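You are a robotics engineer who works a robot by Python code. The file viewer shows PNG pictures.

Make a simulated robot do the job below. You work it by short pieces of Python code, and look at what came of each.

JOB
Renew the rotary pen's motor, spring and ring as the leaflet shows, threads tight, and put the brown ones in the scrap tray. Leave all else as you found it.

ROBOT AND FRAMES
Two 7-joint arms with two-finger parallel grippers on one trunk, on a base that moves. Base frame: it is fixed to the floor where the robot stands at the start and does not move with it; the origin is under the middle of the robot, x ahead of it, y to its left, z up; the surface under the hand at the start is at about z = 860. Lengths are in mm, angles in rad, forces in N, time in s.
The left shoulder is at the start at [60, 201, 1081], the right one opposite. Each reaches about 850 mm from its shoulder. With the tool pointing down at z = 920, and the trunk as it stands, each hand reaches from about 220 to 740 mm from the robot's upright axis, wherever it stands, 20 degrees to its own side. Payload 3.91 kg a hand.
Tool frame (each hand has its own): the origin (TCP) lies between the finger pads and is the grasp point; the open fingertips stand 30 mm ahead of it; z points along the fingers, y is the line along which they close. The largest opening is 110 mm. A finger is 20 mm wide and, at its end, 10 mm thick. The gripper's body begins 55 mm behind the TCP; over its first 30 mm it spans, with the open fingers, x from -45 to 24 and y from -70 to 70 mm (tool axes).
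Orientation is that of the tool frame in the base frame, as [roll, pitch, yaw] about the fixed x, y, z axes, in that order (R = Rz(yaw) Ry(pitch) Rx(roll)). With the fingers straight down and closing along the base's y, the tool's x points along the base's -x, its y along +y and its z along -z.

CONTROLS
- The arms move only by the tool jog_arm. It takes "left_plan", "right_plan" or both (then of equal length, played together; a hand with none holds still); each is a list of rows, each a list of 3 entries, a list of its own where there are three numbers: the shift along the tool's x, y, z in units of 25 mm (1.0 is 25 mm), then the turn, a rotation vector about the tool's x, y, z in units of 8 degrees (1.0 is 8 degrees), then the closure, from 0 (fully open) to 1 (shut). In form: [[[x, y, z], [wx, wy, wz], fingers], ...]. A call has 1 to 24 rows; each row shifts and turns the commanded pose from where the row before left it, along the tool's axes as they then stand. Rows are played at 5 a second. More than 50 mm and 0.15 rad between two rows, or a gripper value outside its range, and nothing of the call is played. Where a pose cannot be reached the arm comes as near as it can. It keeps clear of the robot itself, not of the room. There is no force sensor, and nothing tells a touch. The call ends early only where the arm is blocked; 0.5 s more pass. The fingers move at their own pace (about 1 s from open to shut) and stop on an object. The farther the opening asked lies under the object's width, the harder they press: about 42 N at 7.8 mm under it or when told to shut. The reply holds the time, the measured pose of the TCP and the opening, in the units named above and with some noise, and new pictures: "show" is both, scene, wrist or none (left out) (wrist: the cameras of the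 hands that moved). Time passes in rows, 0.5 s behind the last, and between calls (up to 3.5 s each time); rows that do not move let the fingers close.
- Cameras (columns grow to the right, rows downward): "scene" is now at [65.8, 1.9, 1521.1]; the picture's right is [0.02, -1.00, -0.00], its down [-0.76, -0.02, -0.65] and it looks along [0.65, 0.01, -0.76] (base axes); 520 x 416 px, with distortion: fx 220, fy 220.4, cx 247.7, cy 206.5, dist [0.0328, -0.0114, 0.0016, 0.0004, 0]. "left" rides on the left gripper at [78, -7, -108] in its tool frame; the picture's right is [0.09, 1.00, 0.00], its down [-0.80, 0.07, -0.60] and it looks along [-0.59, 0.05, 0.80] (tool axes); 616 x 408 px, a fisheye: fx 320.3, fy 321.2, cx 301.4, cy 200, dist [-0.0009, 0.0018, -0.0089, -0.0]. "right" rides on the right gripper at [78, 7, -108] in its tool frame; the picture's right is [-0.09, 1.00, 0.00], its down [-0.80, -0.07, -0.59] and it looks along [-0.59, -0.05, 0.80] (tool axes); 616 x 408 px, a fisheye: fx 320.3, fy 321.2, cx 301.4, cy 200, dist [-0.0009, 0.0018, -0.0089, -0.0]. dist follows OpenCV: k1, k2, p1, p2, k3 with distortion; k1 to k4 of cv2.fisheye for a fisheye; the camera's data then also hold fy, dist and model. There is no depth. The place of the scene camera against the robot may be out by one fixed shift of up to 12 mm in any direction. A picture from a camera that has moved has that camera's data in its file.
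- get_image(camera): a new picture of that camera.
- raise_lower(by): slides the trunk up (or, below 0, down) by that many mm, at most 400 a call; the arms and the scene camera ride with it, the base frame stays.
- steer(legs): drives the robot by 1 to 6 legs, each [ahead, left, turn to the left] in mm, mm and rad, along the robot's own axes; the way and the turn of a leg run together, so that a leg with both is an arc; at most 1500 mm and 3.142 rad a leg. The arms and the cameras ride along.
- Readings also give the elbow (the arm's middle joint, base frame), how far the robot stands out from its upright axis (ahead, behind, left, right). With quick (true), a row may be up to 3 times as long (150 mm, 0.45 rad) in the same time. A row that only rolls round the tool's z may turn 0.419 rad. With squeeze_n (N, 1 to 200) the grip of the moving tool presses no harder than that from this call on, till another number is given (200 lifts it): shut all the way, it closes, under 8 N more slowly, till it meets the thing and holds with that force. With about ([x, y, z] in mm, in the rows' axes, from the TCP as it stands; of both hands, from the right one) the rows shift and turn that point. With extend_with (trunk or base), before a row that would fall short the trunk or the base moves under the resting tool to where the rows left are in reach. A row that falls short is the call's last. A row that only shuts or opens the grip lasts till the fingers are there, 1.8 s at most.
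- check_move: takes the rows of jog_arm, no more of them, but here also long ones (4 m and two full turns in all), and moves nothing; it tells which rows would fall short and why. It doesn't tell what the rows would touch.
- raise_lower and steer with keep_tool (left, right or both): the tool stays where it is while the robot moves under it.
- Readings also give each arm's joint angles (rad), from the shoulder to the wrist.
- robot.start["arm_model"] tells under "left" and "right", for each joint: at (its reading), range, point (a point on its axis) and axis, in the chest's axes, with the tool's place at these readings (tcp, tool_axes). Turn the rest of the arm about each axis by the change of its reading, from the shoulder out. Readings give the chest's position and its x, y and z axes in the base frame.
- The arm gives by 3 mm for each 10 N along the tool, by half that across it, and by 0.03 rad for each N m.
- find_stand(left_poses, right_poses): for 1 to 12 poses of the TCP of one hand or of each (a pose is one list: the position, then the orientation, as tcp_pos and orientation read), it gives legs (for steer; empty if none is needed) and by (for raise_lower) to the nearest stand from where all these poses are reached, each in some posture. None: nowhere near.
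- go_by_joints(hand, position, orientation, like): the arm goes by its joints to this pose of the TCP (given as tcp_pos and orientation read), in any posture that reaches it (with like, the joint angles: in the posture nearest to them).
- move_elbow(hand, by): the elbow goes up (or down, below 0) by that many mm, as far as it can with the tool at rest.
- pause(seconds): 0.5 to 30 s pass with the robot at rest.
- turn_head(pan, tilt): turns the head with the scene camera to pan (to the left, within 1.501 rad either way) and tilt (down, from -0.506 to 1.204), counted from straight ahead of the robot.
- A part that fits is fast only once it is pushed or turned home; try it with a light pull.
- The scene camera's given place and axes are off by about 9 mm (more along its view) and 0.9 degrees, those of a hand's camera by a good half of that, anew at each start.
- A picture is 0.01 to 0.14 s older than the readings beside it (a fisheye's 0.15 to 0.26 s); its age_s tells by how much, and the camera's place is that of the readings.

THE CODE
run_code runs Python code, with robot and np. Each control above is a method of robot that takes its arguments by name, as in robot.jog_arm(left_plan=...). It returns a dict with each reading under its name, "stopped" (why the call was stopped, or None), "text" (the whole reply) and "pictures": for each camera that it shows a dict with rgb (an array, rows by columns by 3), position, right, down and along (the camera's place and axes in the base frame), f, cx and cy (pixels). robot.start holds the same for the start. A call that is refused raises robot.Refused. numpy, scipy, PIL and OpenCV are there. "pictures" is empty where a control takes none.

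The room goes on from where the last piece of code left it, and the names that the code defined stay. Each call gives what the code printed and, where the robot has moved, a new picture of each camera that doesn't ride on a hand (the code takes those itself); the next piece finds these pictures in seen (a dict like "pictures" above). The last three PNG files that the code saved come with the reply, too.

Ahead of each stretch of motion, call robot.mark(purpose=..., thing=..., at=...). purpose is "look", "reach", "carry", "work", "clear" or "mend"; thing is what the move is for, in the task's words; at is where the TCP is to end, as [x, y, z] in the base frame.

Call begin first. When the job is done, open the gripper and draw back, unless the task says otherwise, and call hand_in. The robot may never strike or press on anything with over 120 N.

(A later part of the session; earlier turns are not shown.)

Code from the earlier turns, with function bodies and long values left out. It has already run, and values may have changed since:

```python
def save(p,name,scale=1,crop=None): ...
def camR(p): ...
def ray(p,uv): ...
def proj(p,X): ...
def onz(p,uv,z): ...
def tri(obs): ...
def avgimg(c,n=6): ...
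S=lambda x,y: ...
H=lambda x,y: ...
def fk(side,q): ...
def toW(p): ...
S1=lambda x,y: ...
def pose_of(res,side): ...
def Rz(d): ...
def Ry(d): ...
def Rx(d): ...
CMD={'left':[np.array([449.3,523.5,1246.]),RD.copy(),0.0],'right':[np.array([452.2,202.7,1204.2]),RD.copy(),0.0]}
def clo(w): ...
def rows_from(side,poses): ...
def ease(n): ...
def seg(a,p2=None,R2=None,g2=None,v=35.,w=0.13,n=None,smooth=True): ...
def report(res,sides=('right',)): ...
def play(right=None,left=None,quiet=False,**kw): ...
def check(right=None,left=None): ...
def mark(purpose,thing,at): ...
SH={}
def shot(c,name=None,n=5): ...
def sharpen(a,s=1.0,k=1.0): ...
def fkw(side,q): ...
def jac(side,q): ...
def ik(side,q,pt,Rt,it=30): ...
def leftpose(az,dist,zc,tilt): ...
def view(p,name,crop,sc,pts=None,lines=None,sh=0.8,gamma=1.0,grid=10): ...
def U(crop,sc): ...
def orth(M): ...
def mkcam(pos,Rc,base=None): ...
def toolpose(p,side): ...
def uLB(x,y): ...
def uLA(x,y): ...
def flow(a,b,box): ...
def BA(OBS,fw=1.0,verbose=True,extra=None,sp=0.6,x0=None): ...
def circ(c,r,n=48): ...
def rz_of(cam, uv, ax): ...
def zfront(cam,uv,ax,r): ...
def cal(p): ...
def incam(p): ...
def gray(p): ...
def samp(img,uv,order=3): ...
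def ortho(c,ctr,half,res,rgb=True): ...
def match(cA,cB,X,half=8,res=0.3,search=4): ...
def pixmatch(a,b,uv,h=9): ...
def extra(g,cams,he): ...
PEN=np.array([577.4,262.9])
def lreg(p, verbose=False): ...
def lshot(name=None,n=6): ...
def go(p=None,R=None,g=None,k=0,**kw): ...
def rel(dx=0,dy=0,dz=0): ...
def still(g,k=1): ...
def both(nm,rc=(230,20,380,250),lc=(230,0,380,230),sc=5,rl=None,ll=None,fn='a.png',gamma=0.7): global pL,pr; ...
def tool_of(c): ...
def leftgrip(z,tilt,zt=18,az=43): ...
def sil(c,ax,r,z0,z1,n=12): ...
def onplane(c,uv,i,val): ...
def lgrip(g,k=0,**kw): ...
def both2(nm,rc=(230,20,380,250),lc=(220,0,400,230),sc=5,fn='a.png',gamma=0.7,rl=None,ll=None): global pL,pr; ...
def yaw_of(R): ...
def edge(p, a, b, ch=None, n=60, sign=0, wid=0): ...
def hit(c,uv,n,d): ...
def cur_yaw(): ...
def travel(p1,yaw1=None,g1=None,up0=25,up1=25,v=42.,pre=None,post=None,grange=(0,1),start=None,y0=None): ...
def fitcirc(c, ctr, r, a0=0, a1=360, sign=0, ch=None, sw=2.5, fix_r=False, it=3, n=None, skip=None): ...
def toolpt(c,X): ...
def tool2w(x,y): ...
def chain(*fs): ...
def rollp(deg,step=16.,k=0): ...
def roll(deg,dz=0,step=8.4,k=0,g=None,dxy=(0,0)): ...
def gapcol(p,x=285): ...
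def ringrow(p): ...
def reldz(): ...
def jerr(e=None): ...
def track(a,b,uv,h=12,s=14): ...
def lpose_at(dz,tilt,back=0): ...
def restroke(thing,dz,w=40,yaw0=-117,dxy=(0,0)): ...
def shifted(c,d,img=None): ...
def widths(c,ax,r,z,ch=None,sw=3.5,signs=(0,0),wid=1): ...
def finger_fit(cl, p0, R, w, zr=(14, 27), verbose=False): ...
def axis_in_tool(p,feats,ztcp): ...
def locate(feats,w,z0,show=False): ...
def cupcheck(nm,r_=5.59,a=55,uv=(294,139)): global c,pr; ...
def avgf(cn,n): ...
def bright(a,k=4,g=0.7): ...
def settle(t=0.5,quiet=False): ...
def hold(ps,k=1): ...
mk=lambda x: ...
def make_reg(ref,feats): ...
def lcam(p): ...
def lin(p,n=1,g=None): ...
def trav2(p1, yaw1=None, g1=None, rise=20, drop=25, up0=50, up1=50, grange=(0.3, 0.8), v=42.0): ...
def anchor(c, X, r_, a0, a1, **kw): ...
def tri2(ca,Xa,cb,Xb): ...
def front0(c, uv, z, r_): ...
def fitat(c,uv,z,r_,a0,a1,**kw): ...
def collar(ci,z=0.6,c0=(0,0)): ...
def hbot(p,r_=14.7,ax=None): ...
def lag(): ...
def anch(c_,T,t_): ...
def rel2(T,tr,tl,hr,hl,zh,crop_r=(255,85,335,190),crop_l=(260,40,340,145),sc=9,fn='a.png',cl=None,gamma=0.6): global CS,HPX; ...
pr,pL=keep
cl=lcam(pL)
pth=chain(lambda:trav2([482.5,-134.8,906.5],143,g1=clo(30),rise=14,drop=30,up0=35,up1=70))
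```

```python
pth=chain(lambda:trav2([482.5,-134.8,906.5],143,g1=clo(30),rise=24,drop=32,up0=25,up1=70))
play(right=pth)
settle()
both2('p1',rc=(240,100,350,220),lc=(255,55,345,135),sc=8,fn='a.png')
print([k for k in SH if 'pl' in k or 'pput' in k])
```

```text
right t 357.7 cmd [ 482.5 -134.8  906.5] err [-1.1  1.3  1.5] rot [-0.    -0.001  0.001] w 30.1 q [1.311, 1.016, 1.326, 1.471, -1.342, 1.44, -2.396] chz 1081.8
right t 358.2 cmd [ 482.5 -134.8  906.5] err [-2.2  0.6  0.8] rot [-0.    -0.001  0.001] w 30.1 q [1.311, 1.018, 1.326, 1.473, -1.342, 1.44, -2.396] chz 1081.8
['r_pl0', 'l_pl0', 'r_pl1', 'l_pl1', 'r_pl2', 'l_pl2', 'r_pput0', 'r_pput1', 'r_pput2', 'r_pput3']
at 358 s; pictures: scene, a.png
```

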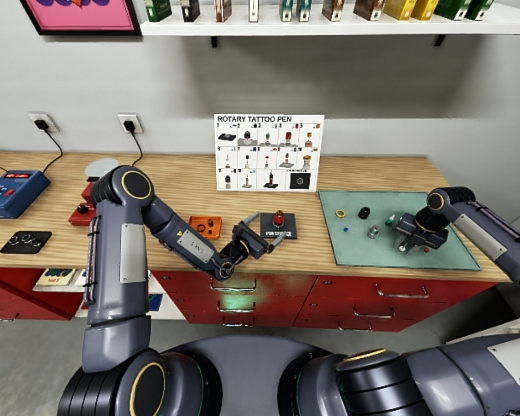

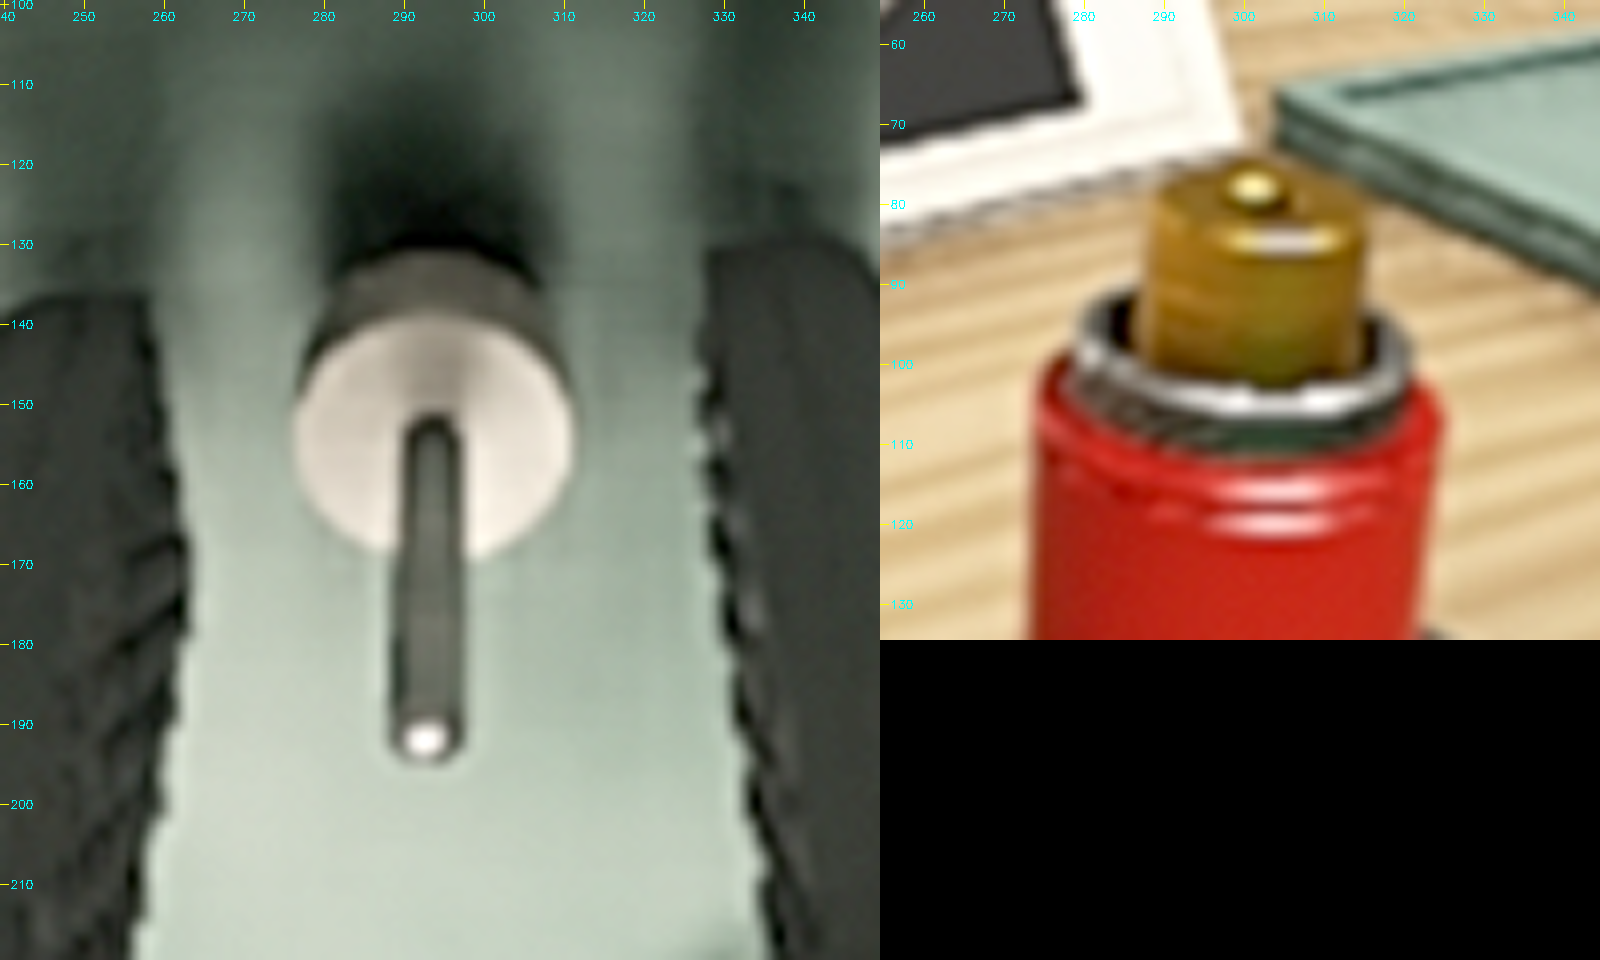

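```python
ci=incam(pr);f=fitcirc(ci,onz(ci,(293.7,154),24.4),7.9,-150,150,sign=-1);print(f,onz(ci,(292.7,191.5),-3.6))
for k in ('r_pl2','r_pput1','r_pput3'):
    c_=incam(SH[k]);print(k,SH[k]['meas'][0],fitcirc(c_,onz(c_,(293.7,155),23),7.9,-60,60,sign=-1))
save(np.hstack([view(SH[k],None,(265,115,325,210),7,gamma=0.7) for k in ('r_pl2','r_pput1','r_pput3','r_p1')]),'a.png')
```

```text
(array([ 1.336, -0.201, 24.4  ]), 7.756758090876185, 0.05) [ 0.794 -0.22  -3.6  ]
r_pl2 [577.82  264.173 994.2  ] (array([ 4.329,  0.384, 23.   ]), 7.162551300360493, 0.1)
r_pput1 [ 482.516 -134.151  910.9  ] (array([ 3.982,  0.458, 23.   ]), 7.4899618234971275, 0.13)
r_pput3 [ 482.548 -134.246  948.4  ] (array([ 1.761,  0.135, 23.   ]), 8.424737366503212, 0.31)
at 358 s; pictures: a.png
```

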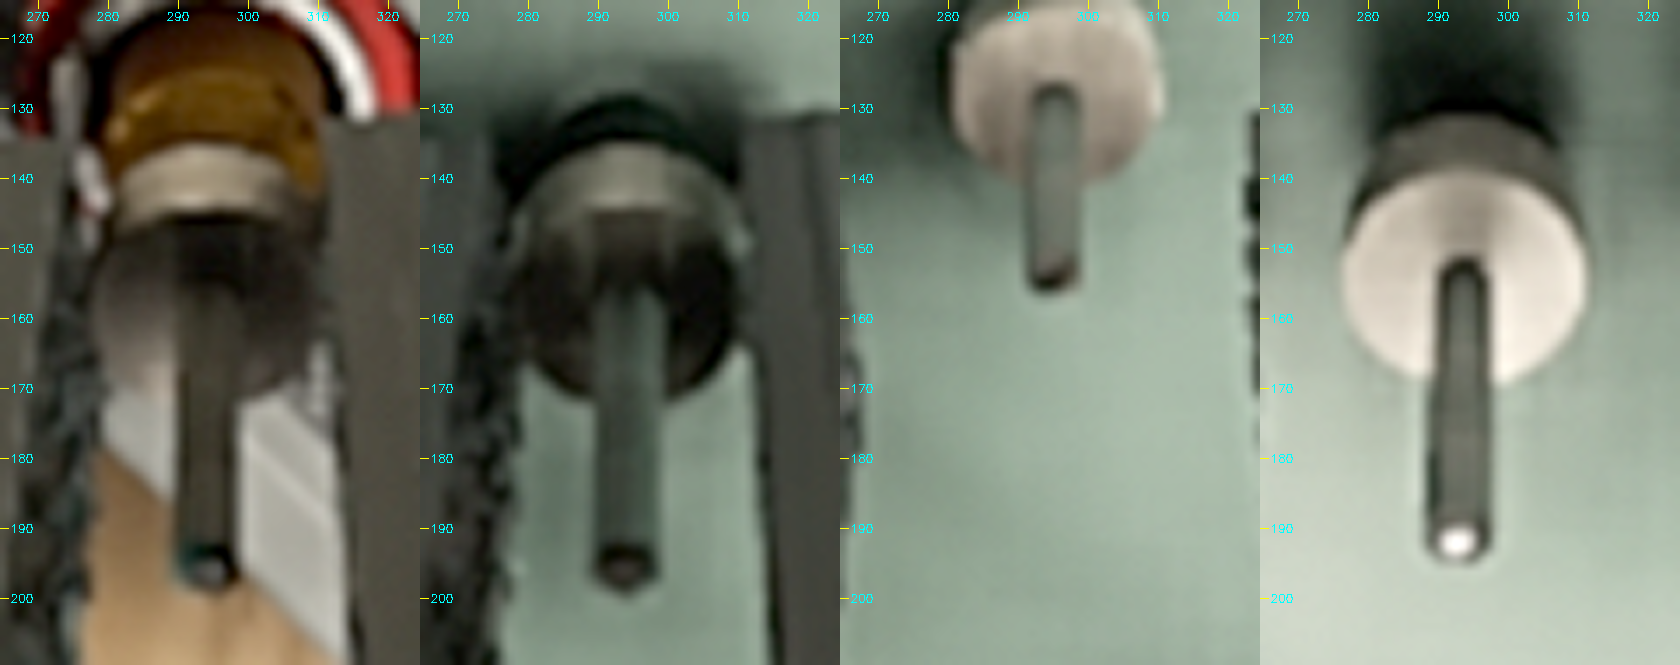

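```python
dd=tool2w(1.0,-0.1)
play(right=chain(lambda:seg(CMD['right'],rel(dd[0],dd[1],-1.0),None,clo(22),n=1),lambda:still(1.0)),squeeze_n=15)
pr=shot('right','r_p1b',4)
mark('carry','plunger',[578,262.6,991])
pth=chain(lambda:trav2([578,262.6,991],143,rise=14,drop=8,up0=80,up1=25))
print(np.round([[*q[0],yaw_of(q[1])] for q in pth],0))
play(right=pth)
settle()
both2('p2',rc=(245,95,345,205),lc=(250,5,350,115),sc=8,fn='a.png')
```

```text
right t 360.1 cmd [ 483.4 -135.3  905.5] err [-2.  -0.5 -0.6] rot [-0.004  0.003 -0.001] w 14.4 q [1.302, 1.018, 1.318, 1.463, -1.344, 1.442, -2.398] chz 1081.8
[[ 483. -135.  919.  143.]
 [ 486. -124.  942.  143.]
 [ 494.  -91.  962.  143.]
 [ 503.  -54.  975.  143.]
 [ 512.  -17.  985.  143.]
 [ 521.   21.  992.  143.]
 [ 530.   60.  998.  143.]
 [ 539.   98. 1003.  143.]
 [ 548.  137. 1006.  143.]
 [ 557.  176. 1008.  143.]
 [ 567.  214. 1008.  143.]
 [ 573.  244. 1006.  143.]
 [ 578.  262. 1001.  143.]
 [ 578.  263.  991.  143.]]
right t 363.4 cmd [578.  262.6 991. ] err [-2.3  2.5 -2.3] rot [ 0.003  0.004 -0.003] w 14.4 q [0.332, 1.124, 1.197, 1.375, -1.258, 1.606, -1.576] chz 1080.6
right t 363.9 cmd [578.  262.6 991. ] err [-2.2  2.6 -2.3] rot [ 0.003  0.004 -0.001] w 14.4 q [0.332, 1.122, 1.197, 1.375, -1.258, 1.606, -1.576] chz 1080.5
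at 364 s; pictures: scene, a.png
```

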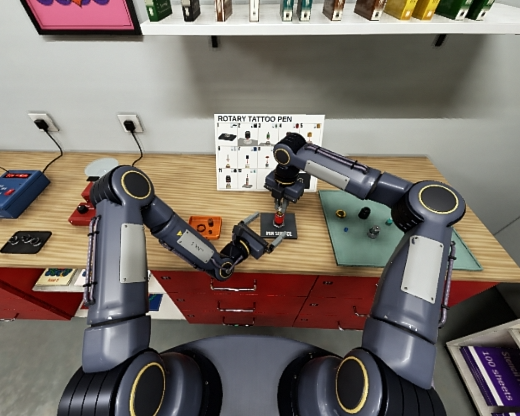

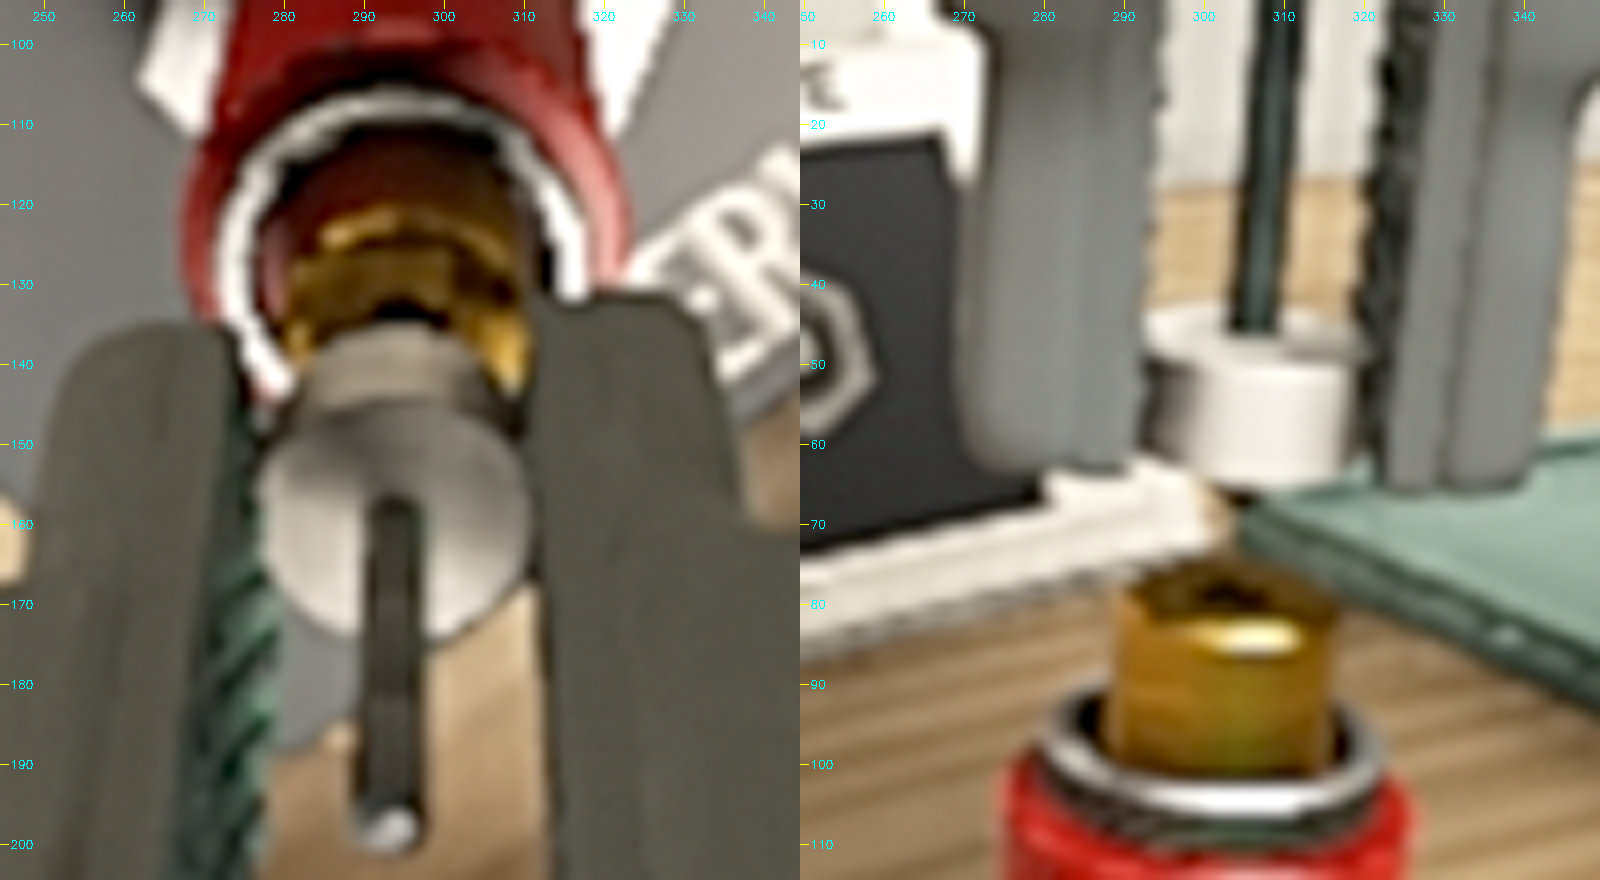

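```python
TR=((294.5,105.5),12.2,-100,100,dict(sign=-1));TL=((303,106.5),12.2,-70,70,dict(sign=-1))
D=rel2([*PEN,936.2],TR,TL,((294,134.7),7.8,-50,50,dict(sign=-1)),((306,65.5),7.8,-45,60,dict(sign=-1)),958,crop_r=(255,95,335,205),crop_l=(260,20,340,130))
cr2,cl2=CS;T=np.array([*PEN,936.2])
a=fitat(cr2,(295,120.5),946.8,7.7,-60,60,sign=-1);b=fitat(cl2,(304,86.3),946.8,7.7,-50,50,sign=-1);print('cam top',a,b,tri2(cr2,a[0],cl2,b[0])[0]-T)
print('cam sides',widths(cl2,PEN,7.8,942),'foot',widths(cl2,PEN,7.8,962))
print('rod tip',onz(cr2,(293.3,197.7),958+36.6)-T,'foot top',fitcirc(cr2,onz(cr2,(294,159),966.6),7.8,100,260,sign=0,skip=[(150,210)])[0]-T)
for z in (970,980,990): print(z,widths(cl2,PEN,1.75,z,sw=3))
```

```text
shift [-0.29 -0.75  0.  ] fit 12.2 0.17 held [-1.34  1.51 21.8 ] 7.8 0.34
shift [ 1.28 -0.82  0.  ] fit 12.2 0.04 held [-0.77 -1.51 21.8 ] 7.8 0.29
held - target [-1.71  0.64 22.46] res [0.88 0.88] HPX [293.63 150.5 ]
cam top (array([577.805, 261.868, 946.8  ]), 7.7, 0.11) (array([576.388, 264.001, 946.8  ]), 7.7, 0.13) [ 0.327 -0.58   9.805]
cam sides (15.34, 0.18) foot (13.44, 0.02)
rod tip [-1.897  1.628 58.4  ] foot top [-1.427  1.441 30.4  ]
970 (3.67, 0.07)
980 (3.55, 0.19)
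990 (3.59, 0.04)
at 364 s; pictures: a.png
```

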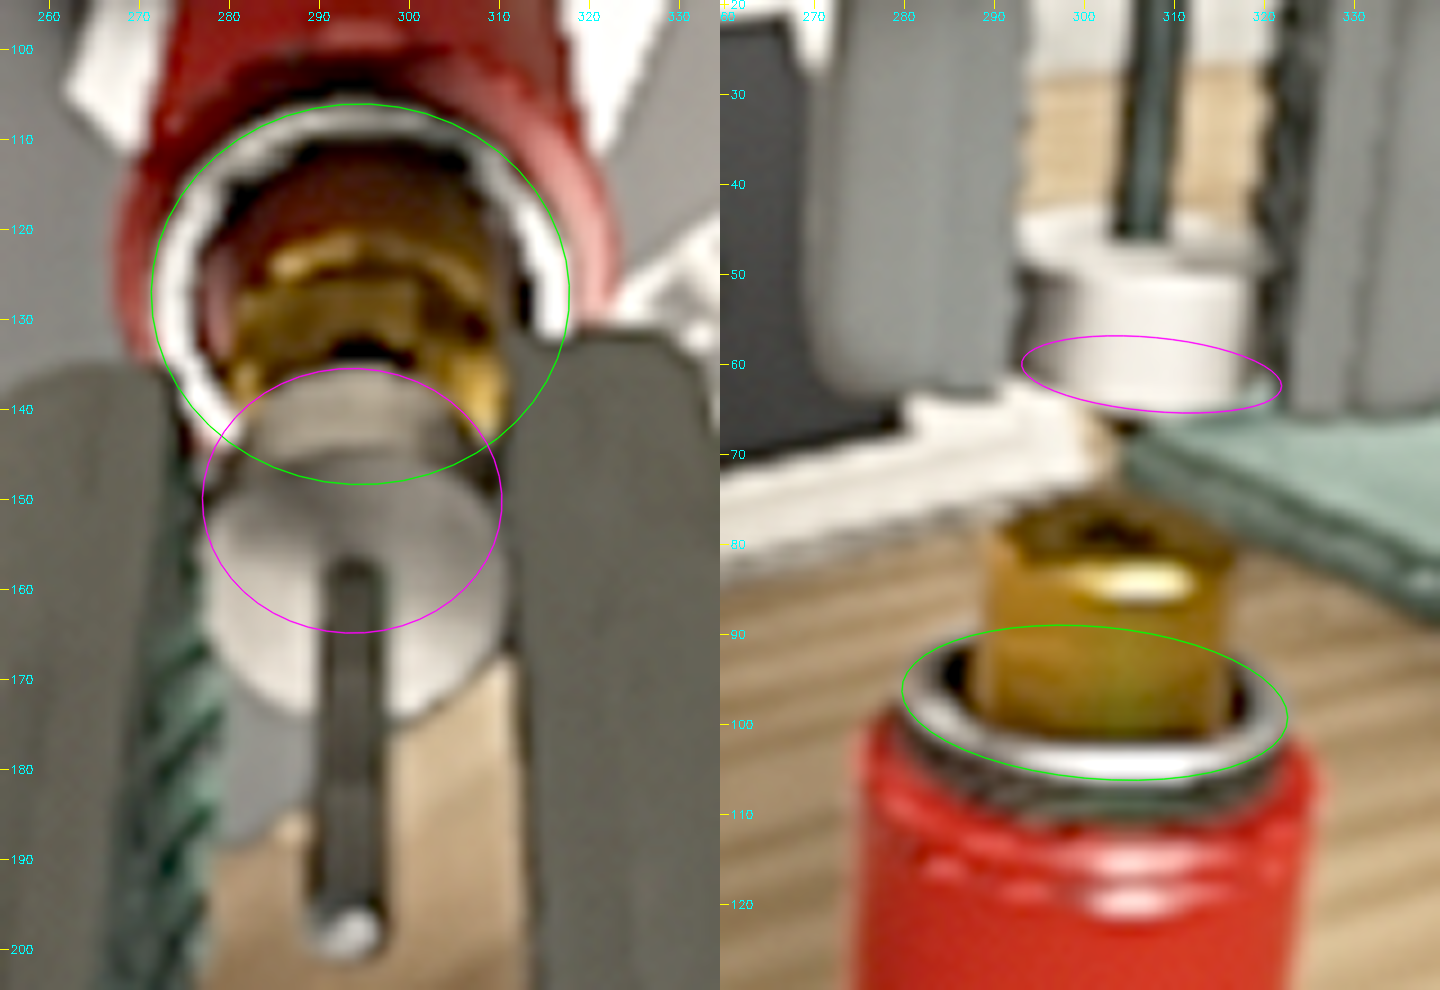

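```python
print(onz(cr2,(294.5,136.7),946.8)-T, onz(cl2,(303,78.8),946.8)-T)
HP=HPX
go(rel(1.4,-1.3,-5.5),n=2)
settle()
both2('p3',rc=(245,95,345,205),lc=(250,5,350,115),sc=8,fn='b.png')
TR=((294.5,113),12.2,-90,90,dict(sign=-1,sw=4))
D=rel2([*PEN,936.2],TR,TL,('px',HP,7.8),((305,75),7.8,-30,30,dict(sign=-1,sw=3)),953,crop_r=(255,95,335,205),crop_l=(260,20,340,130))
cr2,cl2=CS
for z in (965,975,985): print(z,widths(cl2,PEN,1.75,z,sw=3))
```

```text
[-0.178  0.041 10.6  ] [ 1.207 -1.299 10.6  ]
right t 364.7 cmd [579.4 261.3 985.5] err [-2.2  1.5 -0.8] rot [ 0.003  0.004 -0.001] w 14.4 q [0.335, 1.129, 1.192, 1.374, -1.262, 1.597, -1.581] chz 1080.5
right t 365.2 cmd [579.4 261.3 985.5] err [-2.2  1.3 -0.8] rot [ 0.003  0.004 -0.001] w 14.4 q [0.335, 1.129, 1.192, 1.374, -1.264, 1.597, -1.581] chz 1080.5
shift [-0.32 -0.67  0.  ] fit 12.2 0.28 held [-0.27  0.25 16.8 ] 7.8 0
shift [ 1.33 -0.78  0.  ] fit 12.2 0.09 held [ 4.46  3.05 16.8 ] 7.8 0.11
held - target [ 1.66  2.05 17.23] res [2.63 2.63] HPX [293.63 150.5 ]
965 (3.56, 0.01)
975 (3.57, 0.03)
985 (3.55, -0.08)
at 365 s; pictures: scene, b.png, a.png
```

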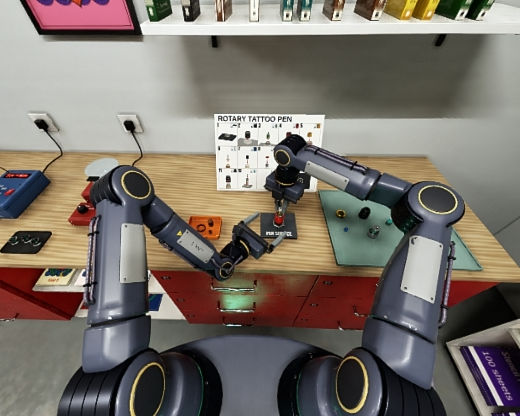

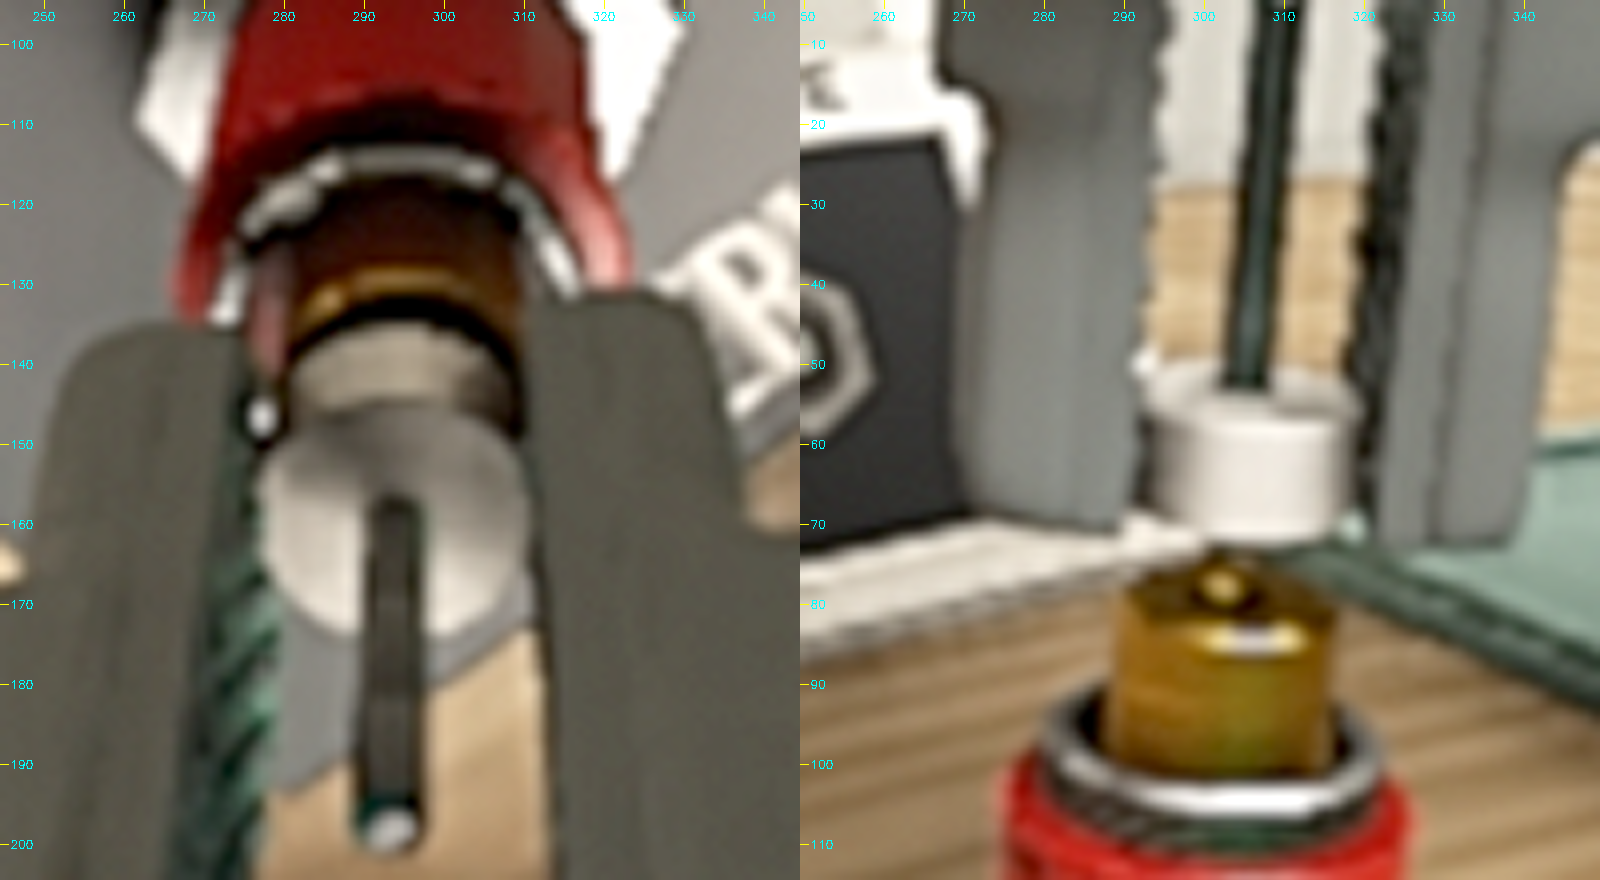

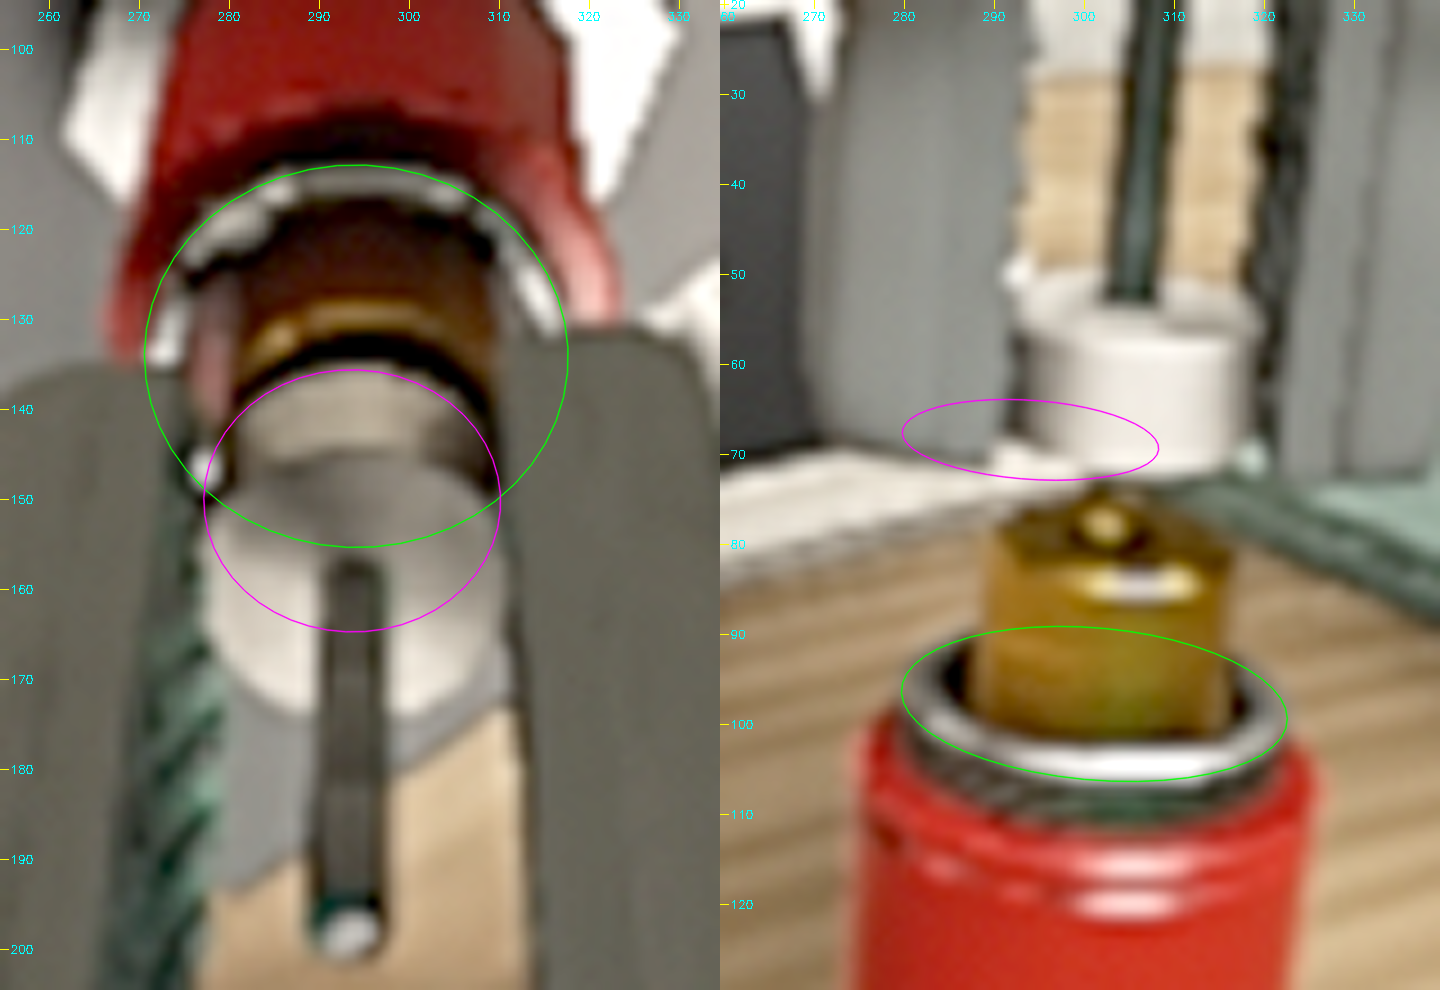

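```python
go(rel(0,-0.1,-6.4),n=4)
settle()
both2('p4',rc=(245,95,345,205),lc=(250,5,350,115),sc=8,fn='b.png')
cl=lcam(pL);e=edge(cl,(305,60),(304.5,70),sign=1);print(e)
```

```text
right t 366.0 cmd [579.4 261.2 979.1] err [-1.5  0.6  0.2] rot [ 0.003  0.004 -0.001] w 14.4 q [0.337, 1.136, 1.183, 1.375, -1.269, 1.587, -1.583] chz 1080.5
right t 366.5 cmd [579.4 261.2 979.1] err [-1.6  0.4  0.1] rot [ 0.002  0.003 -0.004] w 14.4 q [0.339, 1.136, 1.183, 1.377, -1.269, 1.587, -1.581] chz 1080.5
[304.807  63.864]
at 367 s; pictures: scene, b.png
```

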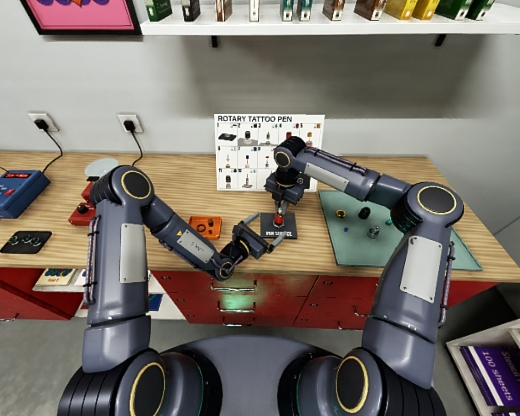

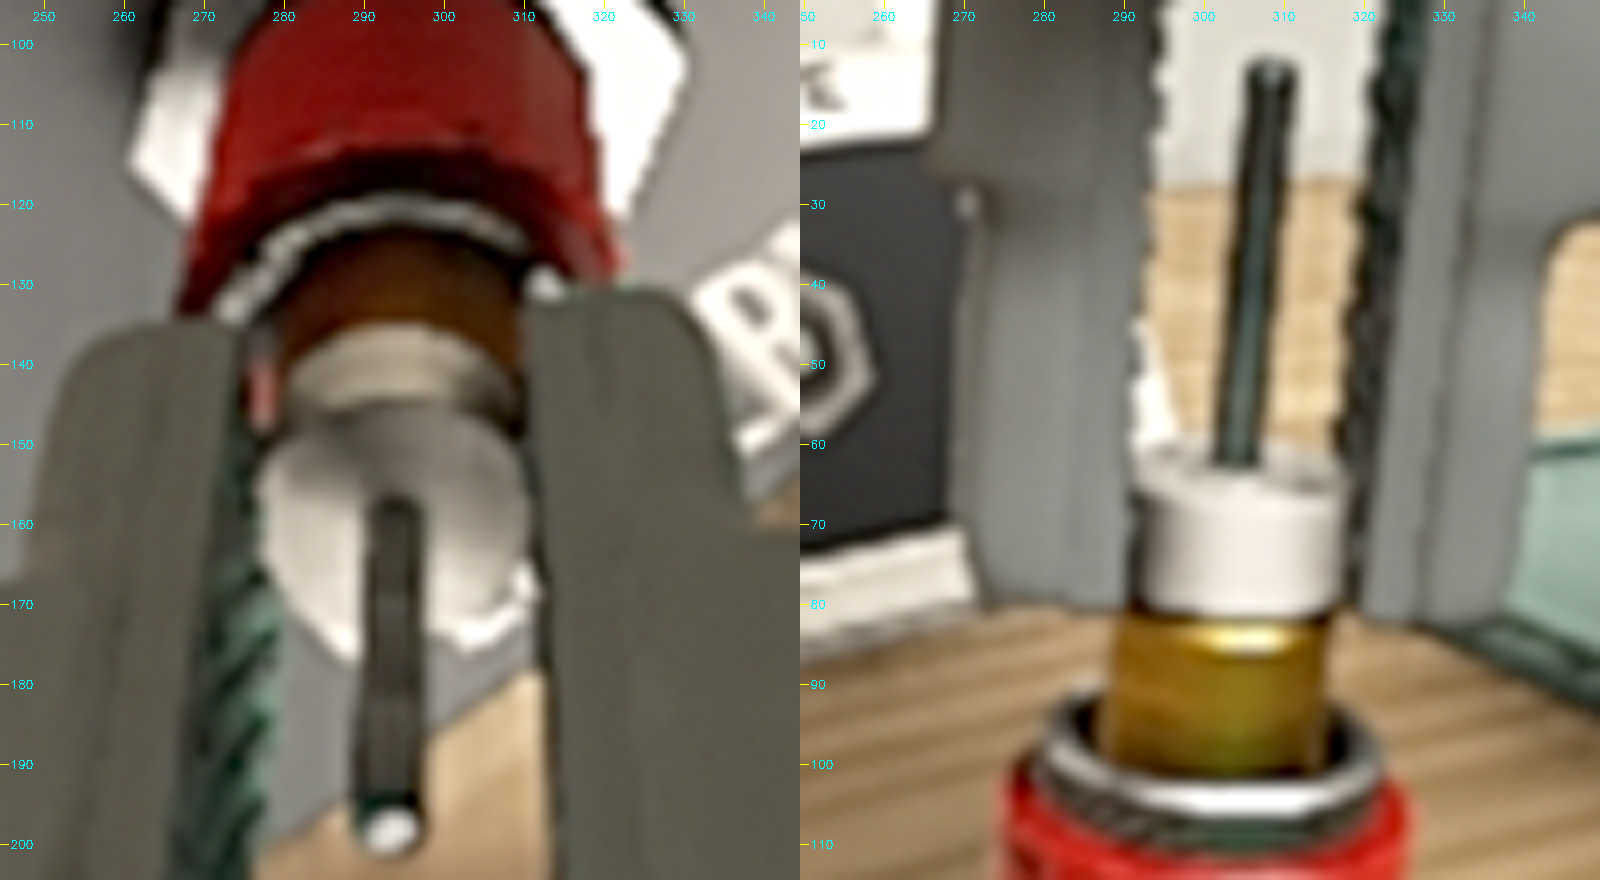

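```python
e=edge(cl,(308.8,8),(308.4,15));print(e,rz_of(cl,e,PEN))
mark('clear','plunger',rel(dz=42))
play(right=chain(lambda:lin(rel(-0.3,0.2,-0.3)),lambda:still(clo(28))),quiet=True)
mark('reach','blue spring',[560.5,23.5,901])
pth=chain(lambda:trav2([560.5,23.5,901],143,g1=clo(26),rise=44,drop=18,up0=15,up1=90))
print(np.round([[*q[0],yaw_of(q[1])] for q in pth],0))
play(right=pth)
settle()
both2('s1',rc=(245,100,345,200),lc=(255,0,345,125),sc=8,fn='a.png')
```

```text
[308.595  11.595] (0.09856821238274449, 985.4880203653829)
[[ 579.  261.  991.  143.]
 [ 579.  261. 1015.  143.]
 [ 577.  234. 1026.  143.]
 [ 574.  198. 1022.  143.]
 [ 571.  163. 1015.  143.]
 [ 569.  128. 1006.  143.]
 [ 566.   94.  993.  143.]
 [ 564.   62.  976.  143.]
 [ 561.   36.  953.  143.]
 [ 561.   24.  928.  143.]
 [ 560.   24.  910.  143.]
 [ 560.   24.  901.  143.]]
right t 370.3 cmd [560.5  23.5 901. ] err [-1.3  2.1 -0.1] rot [0.003 0.003 0.002] w 25.4 q [0.906, 1.1, 1.208, 1.475, -1.367, 1.447, -2.023] chz 1083.0
right t 370.8 cmd [560.5  23.5 901. ] err [-1.5  2.1 -0.2] rot [0.003 0.003 0.002] w 25.4 q [0.906, 1.1, 1.208, 1.475, -1.367, 1.447, -2.023] chz 1082.9
at 371 s; pictures: scene, a.png
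```

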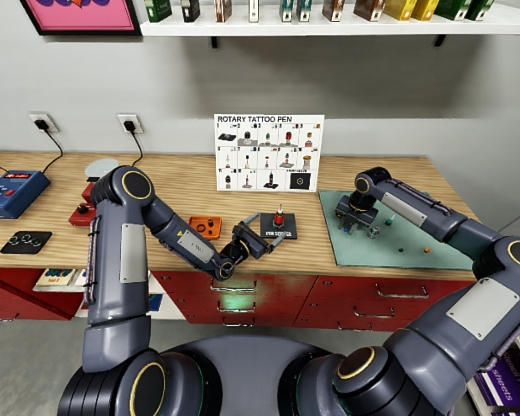

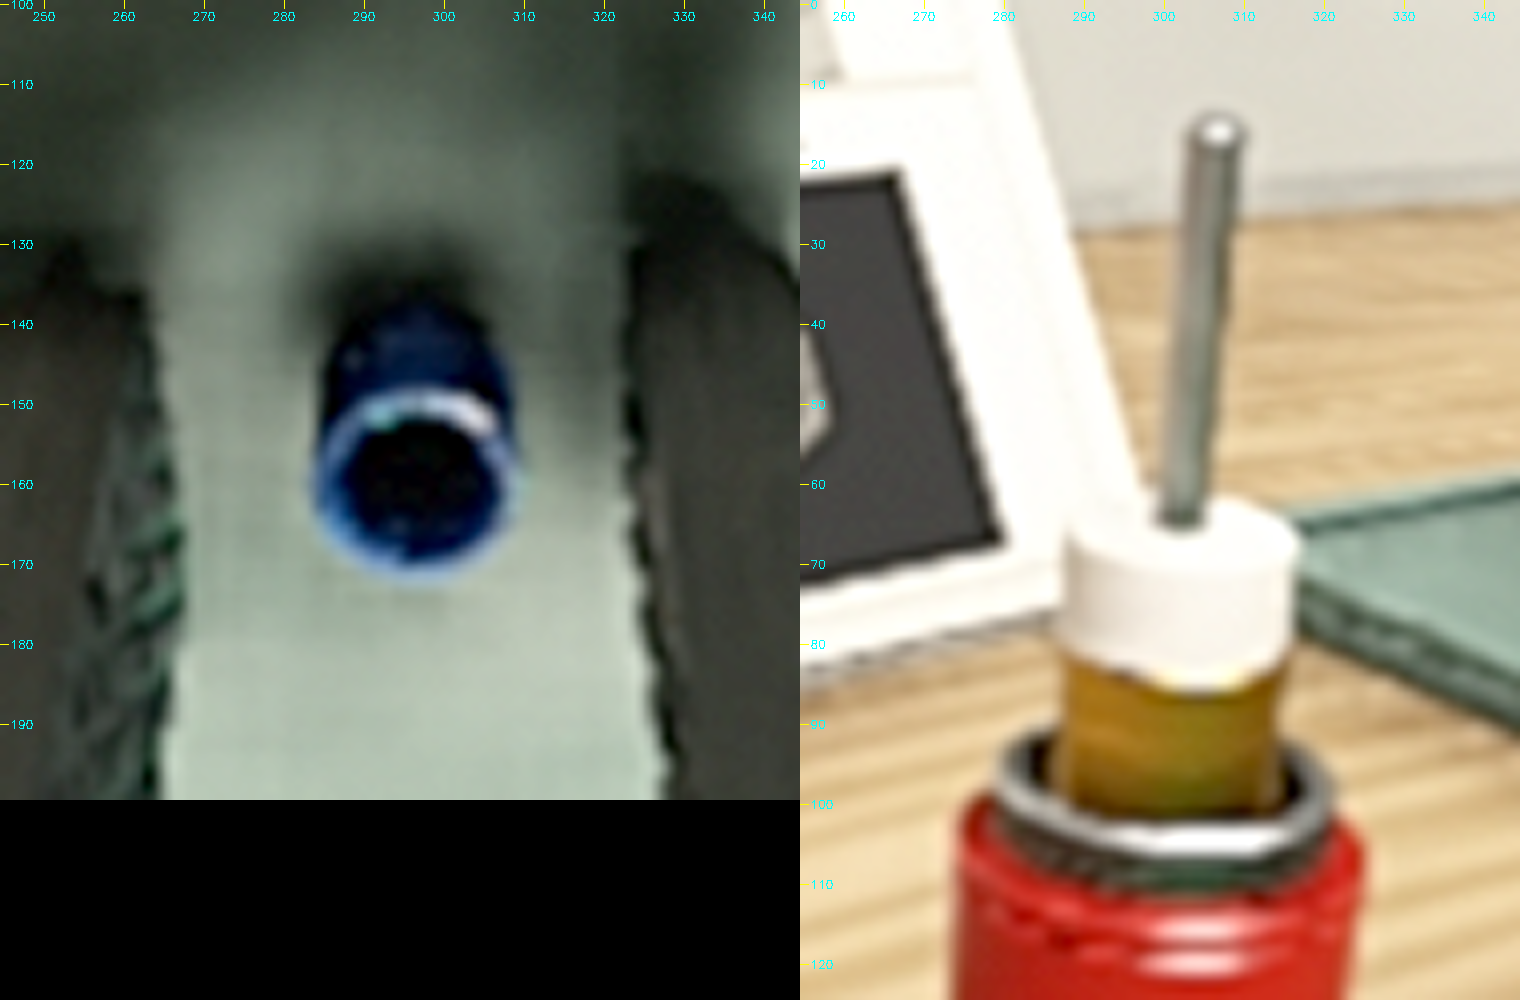

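```python
cl=lcam(pL);e=edge(cl,(307,10),(306.8,15),sign=-1);print(cl['reg'],e,rz_of(cl,e,PEN),[widths(cl,PEN,1.75,z,sw=3) for z in (960,970,980)])
ci=incam(pr);o=onz(ci,(296.4,160),21.6);print(o)
dd=tool2w(o[0],o[1])
play(right=chain(lambda:seg(CMD['right'],rel(dd[0],dd[1],0),None,clo(17),n=1),lambda:still(1.0)),squeeze_n=10)
mark('carry','blue spring',[579,261.5,1022.5])
pth=chain(lambda:trav2([579,261.5,1022.5],143,rise=12,drop=6,up0=90,up1=20))
print(np.round([[*q[0],yaw_of(q[1])] for q in pth],0))
play(right=pth)
settle()
both2('s2',rc=(245,85,345,195),lc=(260,0,360,110),sc=8,fn='a.png')
```

```text
(10, array([-0.01,  1.  , -0.64, -0.03,  0.06,  0.09]), 0.28) [306.871  13.218] (-0.1462349695129035, 984.2485773608577) [(3.52, -0.19), (3.64, -0.01), (3.67, -0.23)]
[ 0.047  0.967 21.6  ]
right t 372.5 cmd [560.   22.7 901. ] err [-1.8  1.8 -1.1] rot [-0.001  0.001 -0.001] w 10.7 q [0.908, 1.096, 1.204, 1.478, -1.368, 1.443, -2.023] chz 1082.9
[[ 560.   23.  913.  143.]
 [ 560.   28.  936.  143.]
 [ 562.   50.  964.  143.]
 [ 565.   80.  985.  143.]
 [ 567.  112. 1001.  143.]
 [ 570.  146. 1013.  143.]
 [ 573.  180. 1023.  143.]
 [ 575.  216. 1030.  143.]
 [ 577.  242. 1033.  143.]
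 [ 579.  260. 1031.  143.]
 [ 579.  262. 1022.  143.]]
right t 375.7 cmd [ 579.   261.5 1022.5] err [-0.4  1.8  0.9] rot [-0.     0.    -0.002] w 10.7 q [0.3, 1.077, 1.218, 1.323, -1.218, 1.662, -1.604] chz 1080.4
right t 376.2 cmd [ 579.   261.5 1022.5] err [-0.4  1.7  1. ] rot [-0.     0.    -0.002] w 10.7 q [0.3, 1.077, 1.218, 1.323, -1.218, 1.663, -1.604] chz 1080.4
at 376 s; pictures: scene, a.png
```

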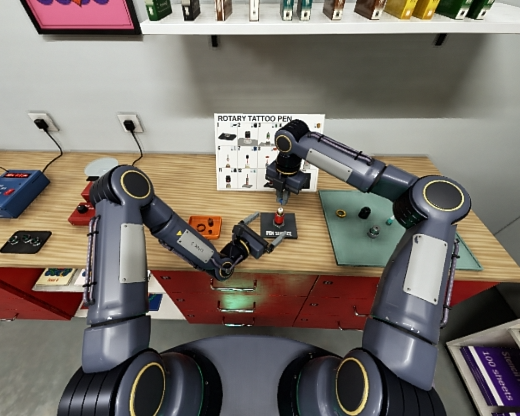

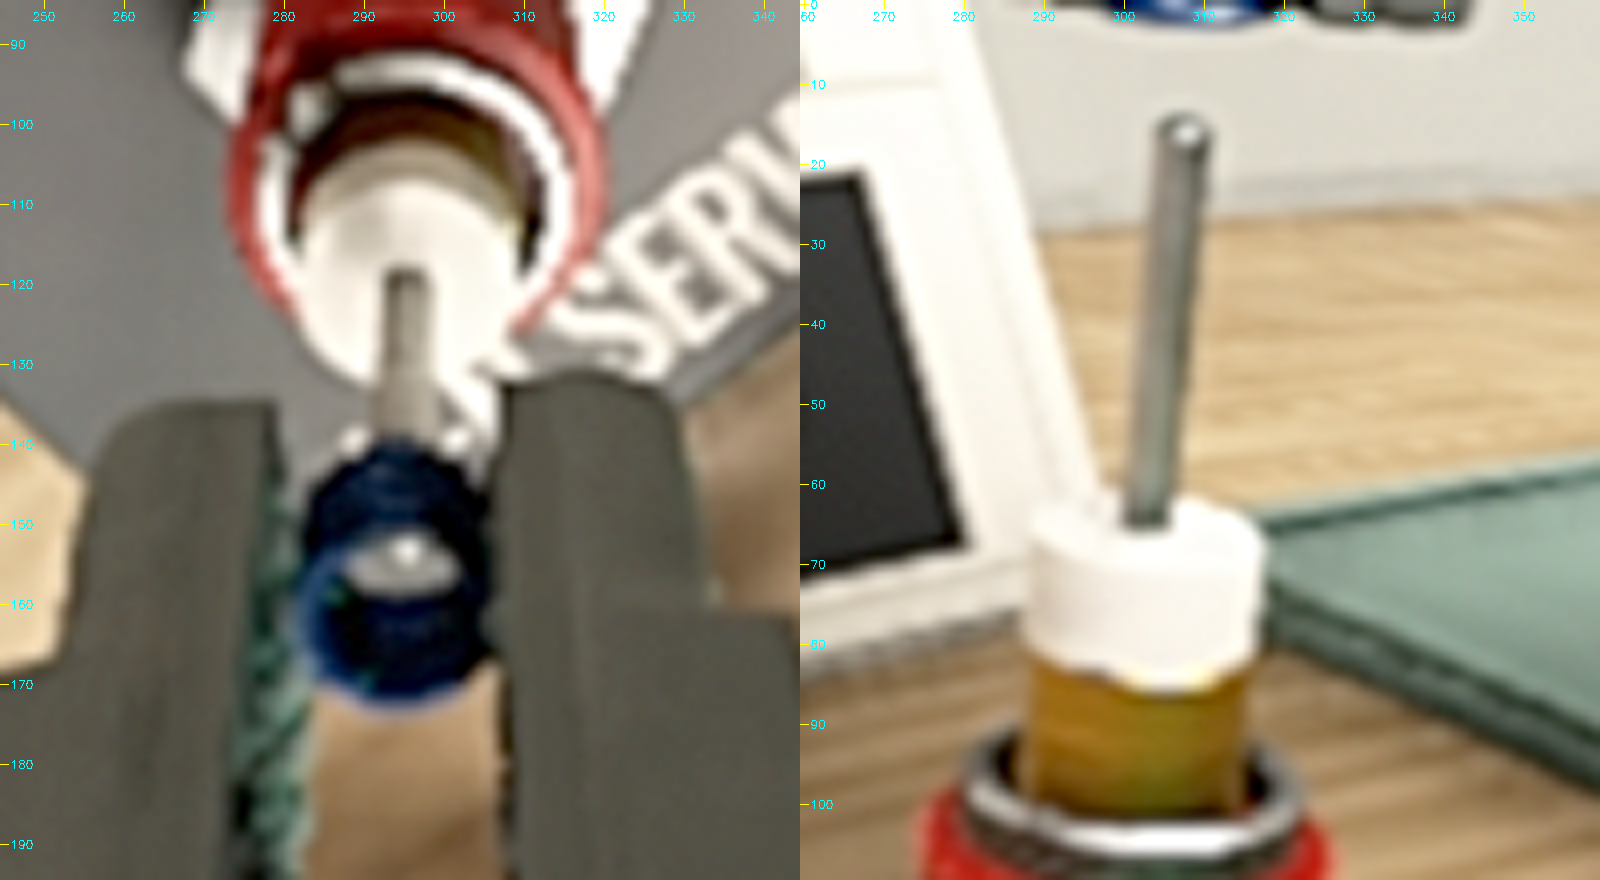

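```python
TR=((296.5,90.7),12.2,-110,110,dict(sign=-1,skip=[(-60,60)][:0]))
cl=lcam(pL);cl2=anch(cl,T,TL);cr2=anch(cal(pr),T,TR)
zb=zfront(cl2,(308,2.6),PEN,5.7);print('spring bottom',zb,'lat',rz_of(cl2,(307.4,0),PEN))
print('rod base',onz(cr2,(295.5,120.3),955.6)-T,'rod lat',[widths(cl2,PEN,1.75,z,sw=3) for z in (960,970,980)])
print('spring top',onz(cr2,(294.3,161.7),zb+12)-T,'bottom',front0(cr2,(294.5,139.3),zb,5.7)-T)
```

```text
spring bottom 991.0759870774496 lat (-1.300765074271169, 991.7905826513949)
rod base [ 1.068 -0.485 19.4  ] rod lat [(3.84, -0.58), (3.44, -0.48), (3.64, -0.46)]
spring top [ 1.182 -0.295 66.876] bottom [ 0.828  0.198 54.876]
at 376 s; pictures: none, as the robot has not moved
```

```python
mark('carry','blue spring',rel(-0.4,-0.5,-34.6))
play(right=chain(lambda:lin(rel(-0.4,-0.5,-3)),lambda:seg(CMD['right'],rel(0,0,-31.6),n=6)))
settle()
both2('s3',rc=(245,95,345,205),lc=(260,0,360,110),sc=8,fn='a.png')
```

```text
right t 378.1 cmd [578.6 261.  987.9] err [-1.7  0.2  0.8] rot [-0.     0.    -0.002] w 10.7 q [0.332, 1.11, 1.18, 1.375, -1.246, 1.592, -1.588] chz 1080.4
right t 378.6 cmd [578.6 261.  987.9] err [-1.6  0.3  0.9] rot [-0.     0.    -0.002] w 10.7 q [0.332, 1.11, 1.18, 1.375, -1.246, 1.592, -1.587] chz 1080.4
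at 379 s; pictures: scene, a.png
```

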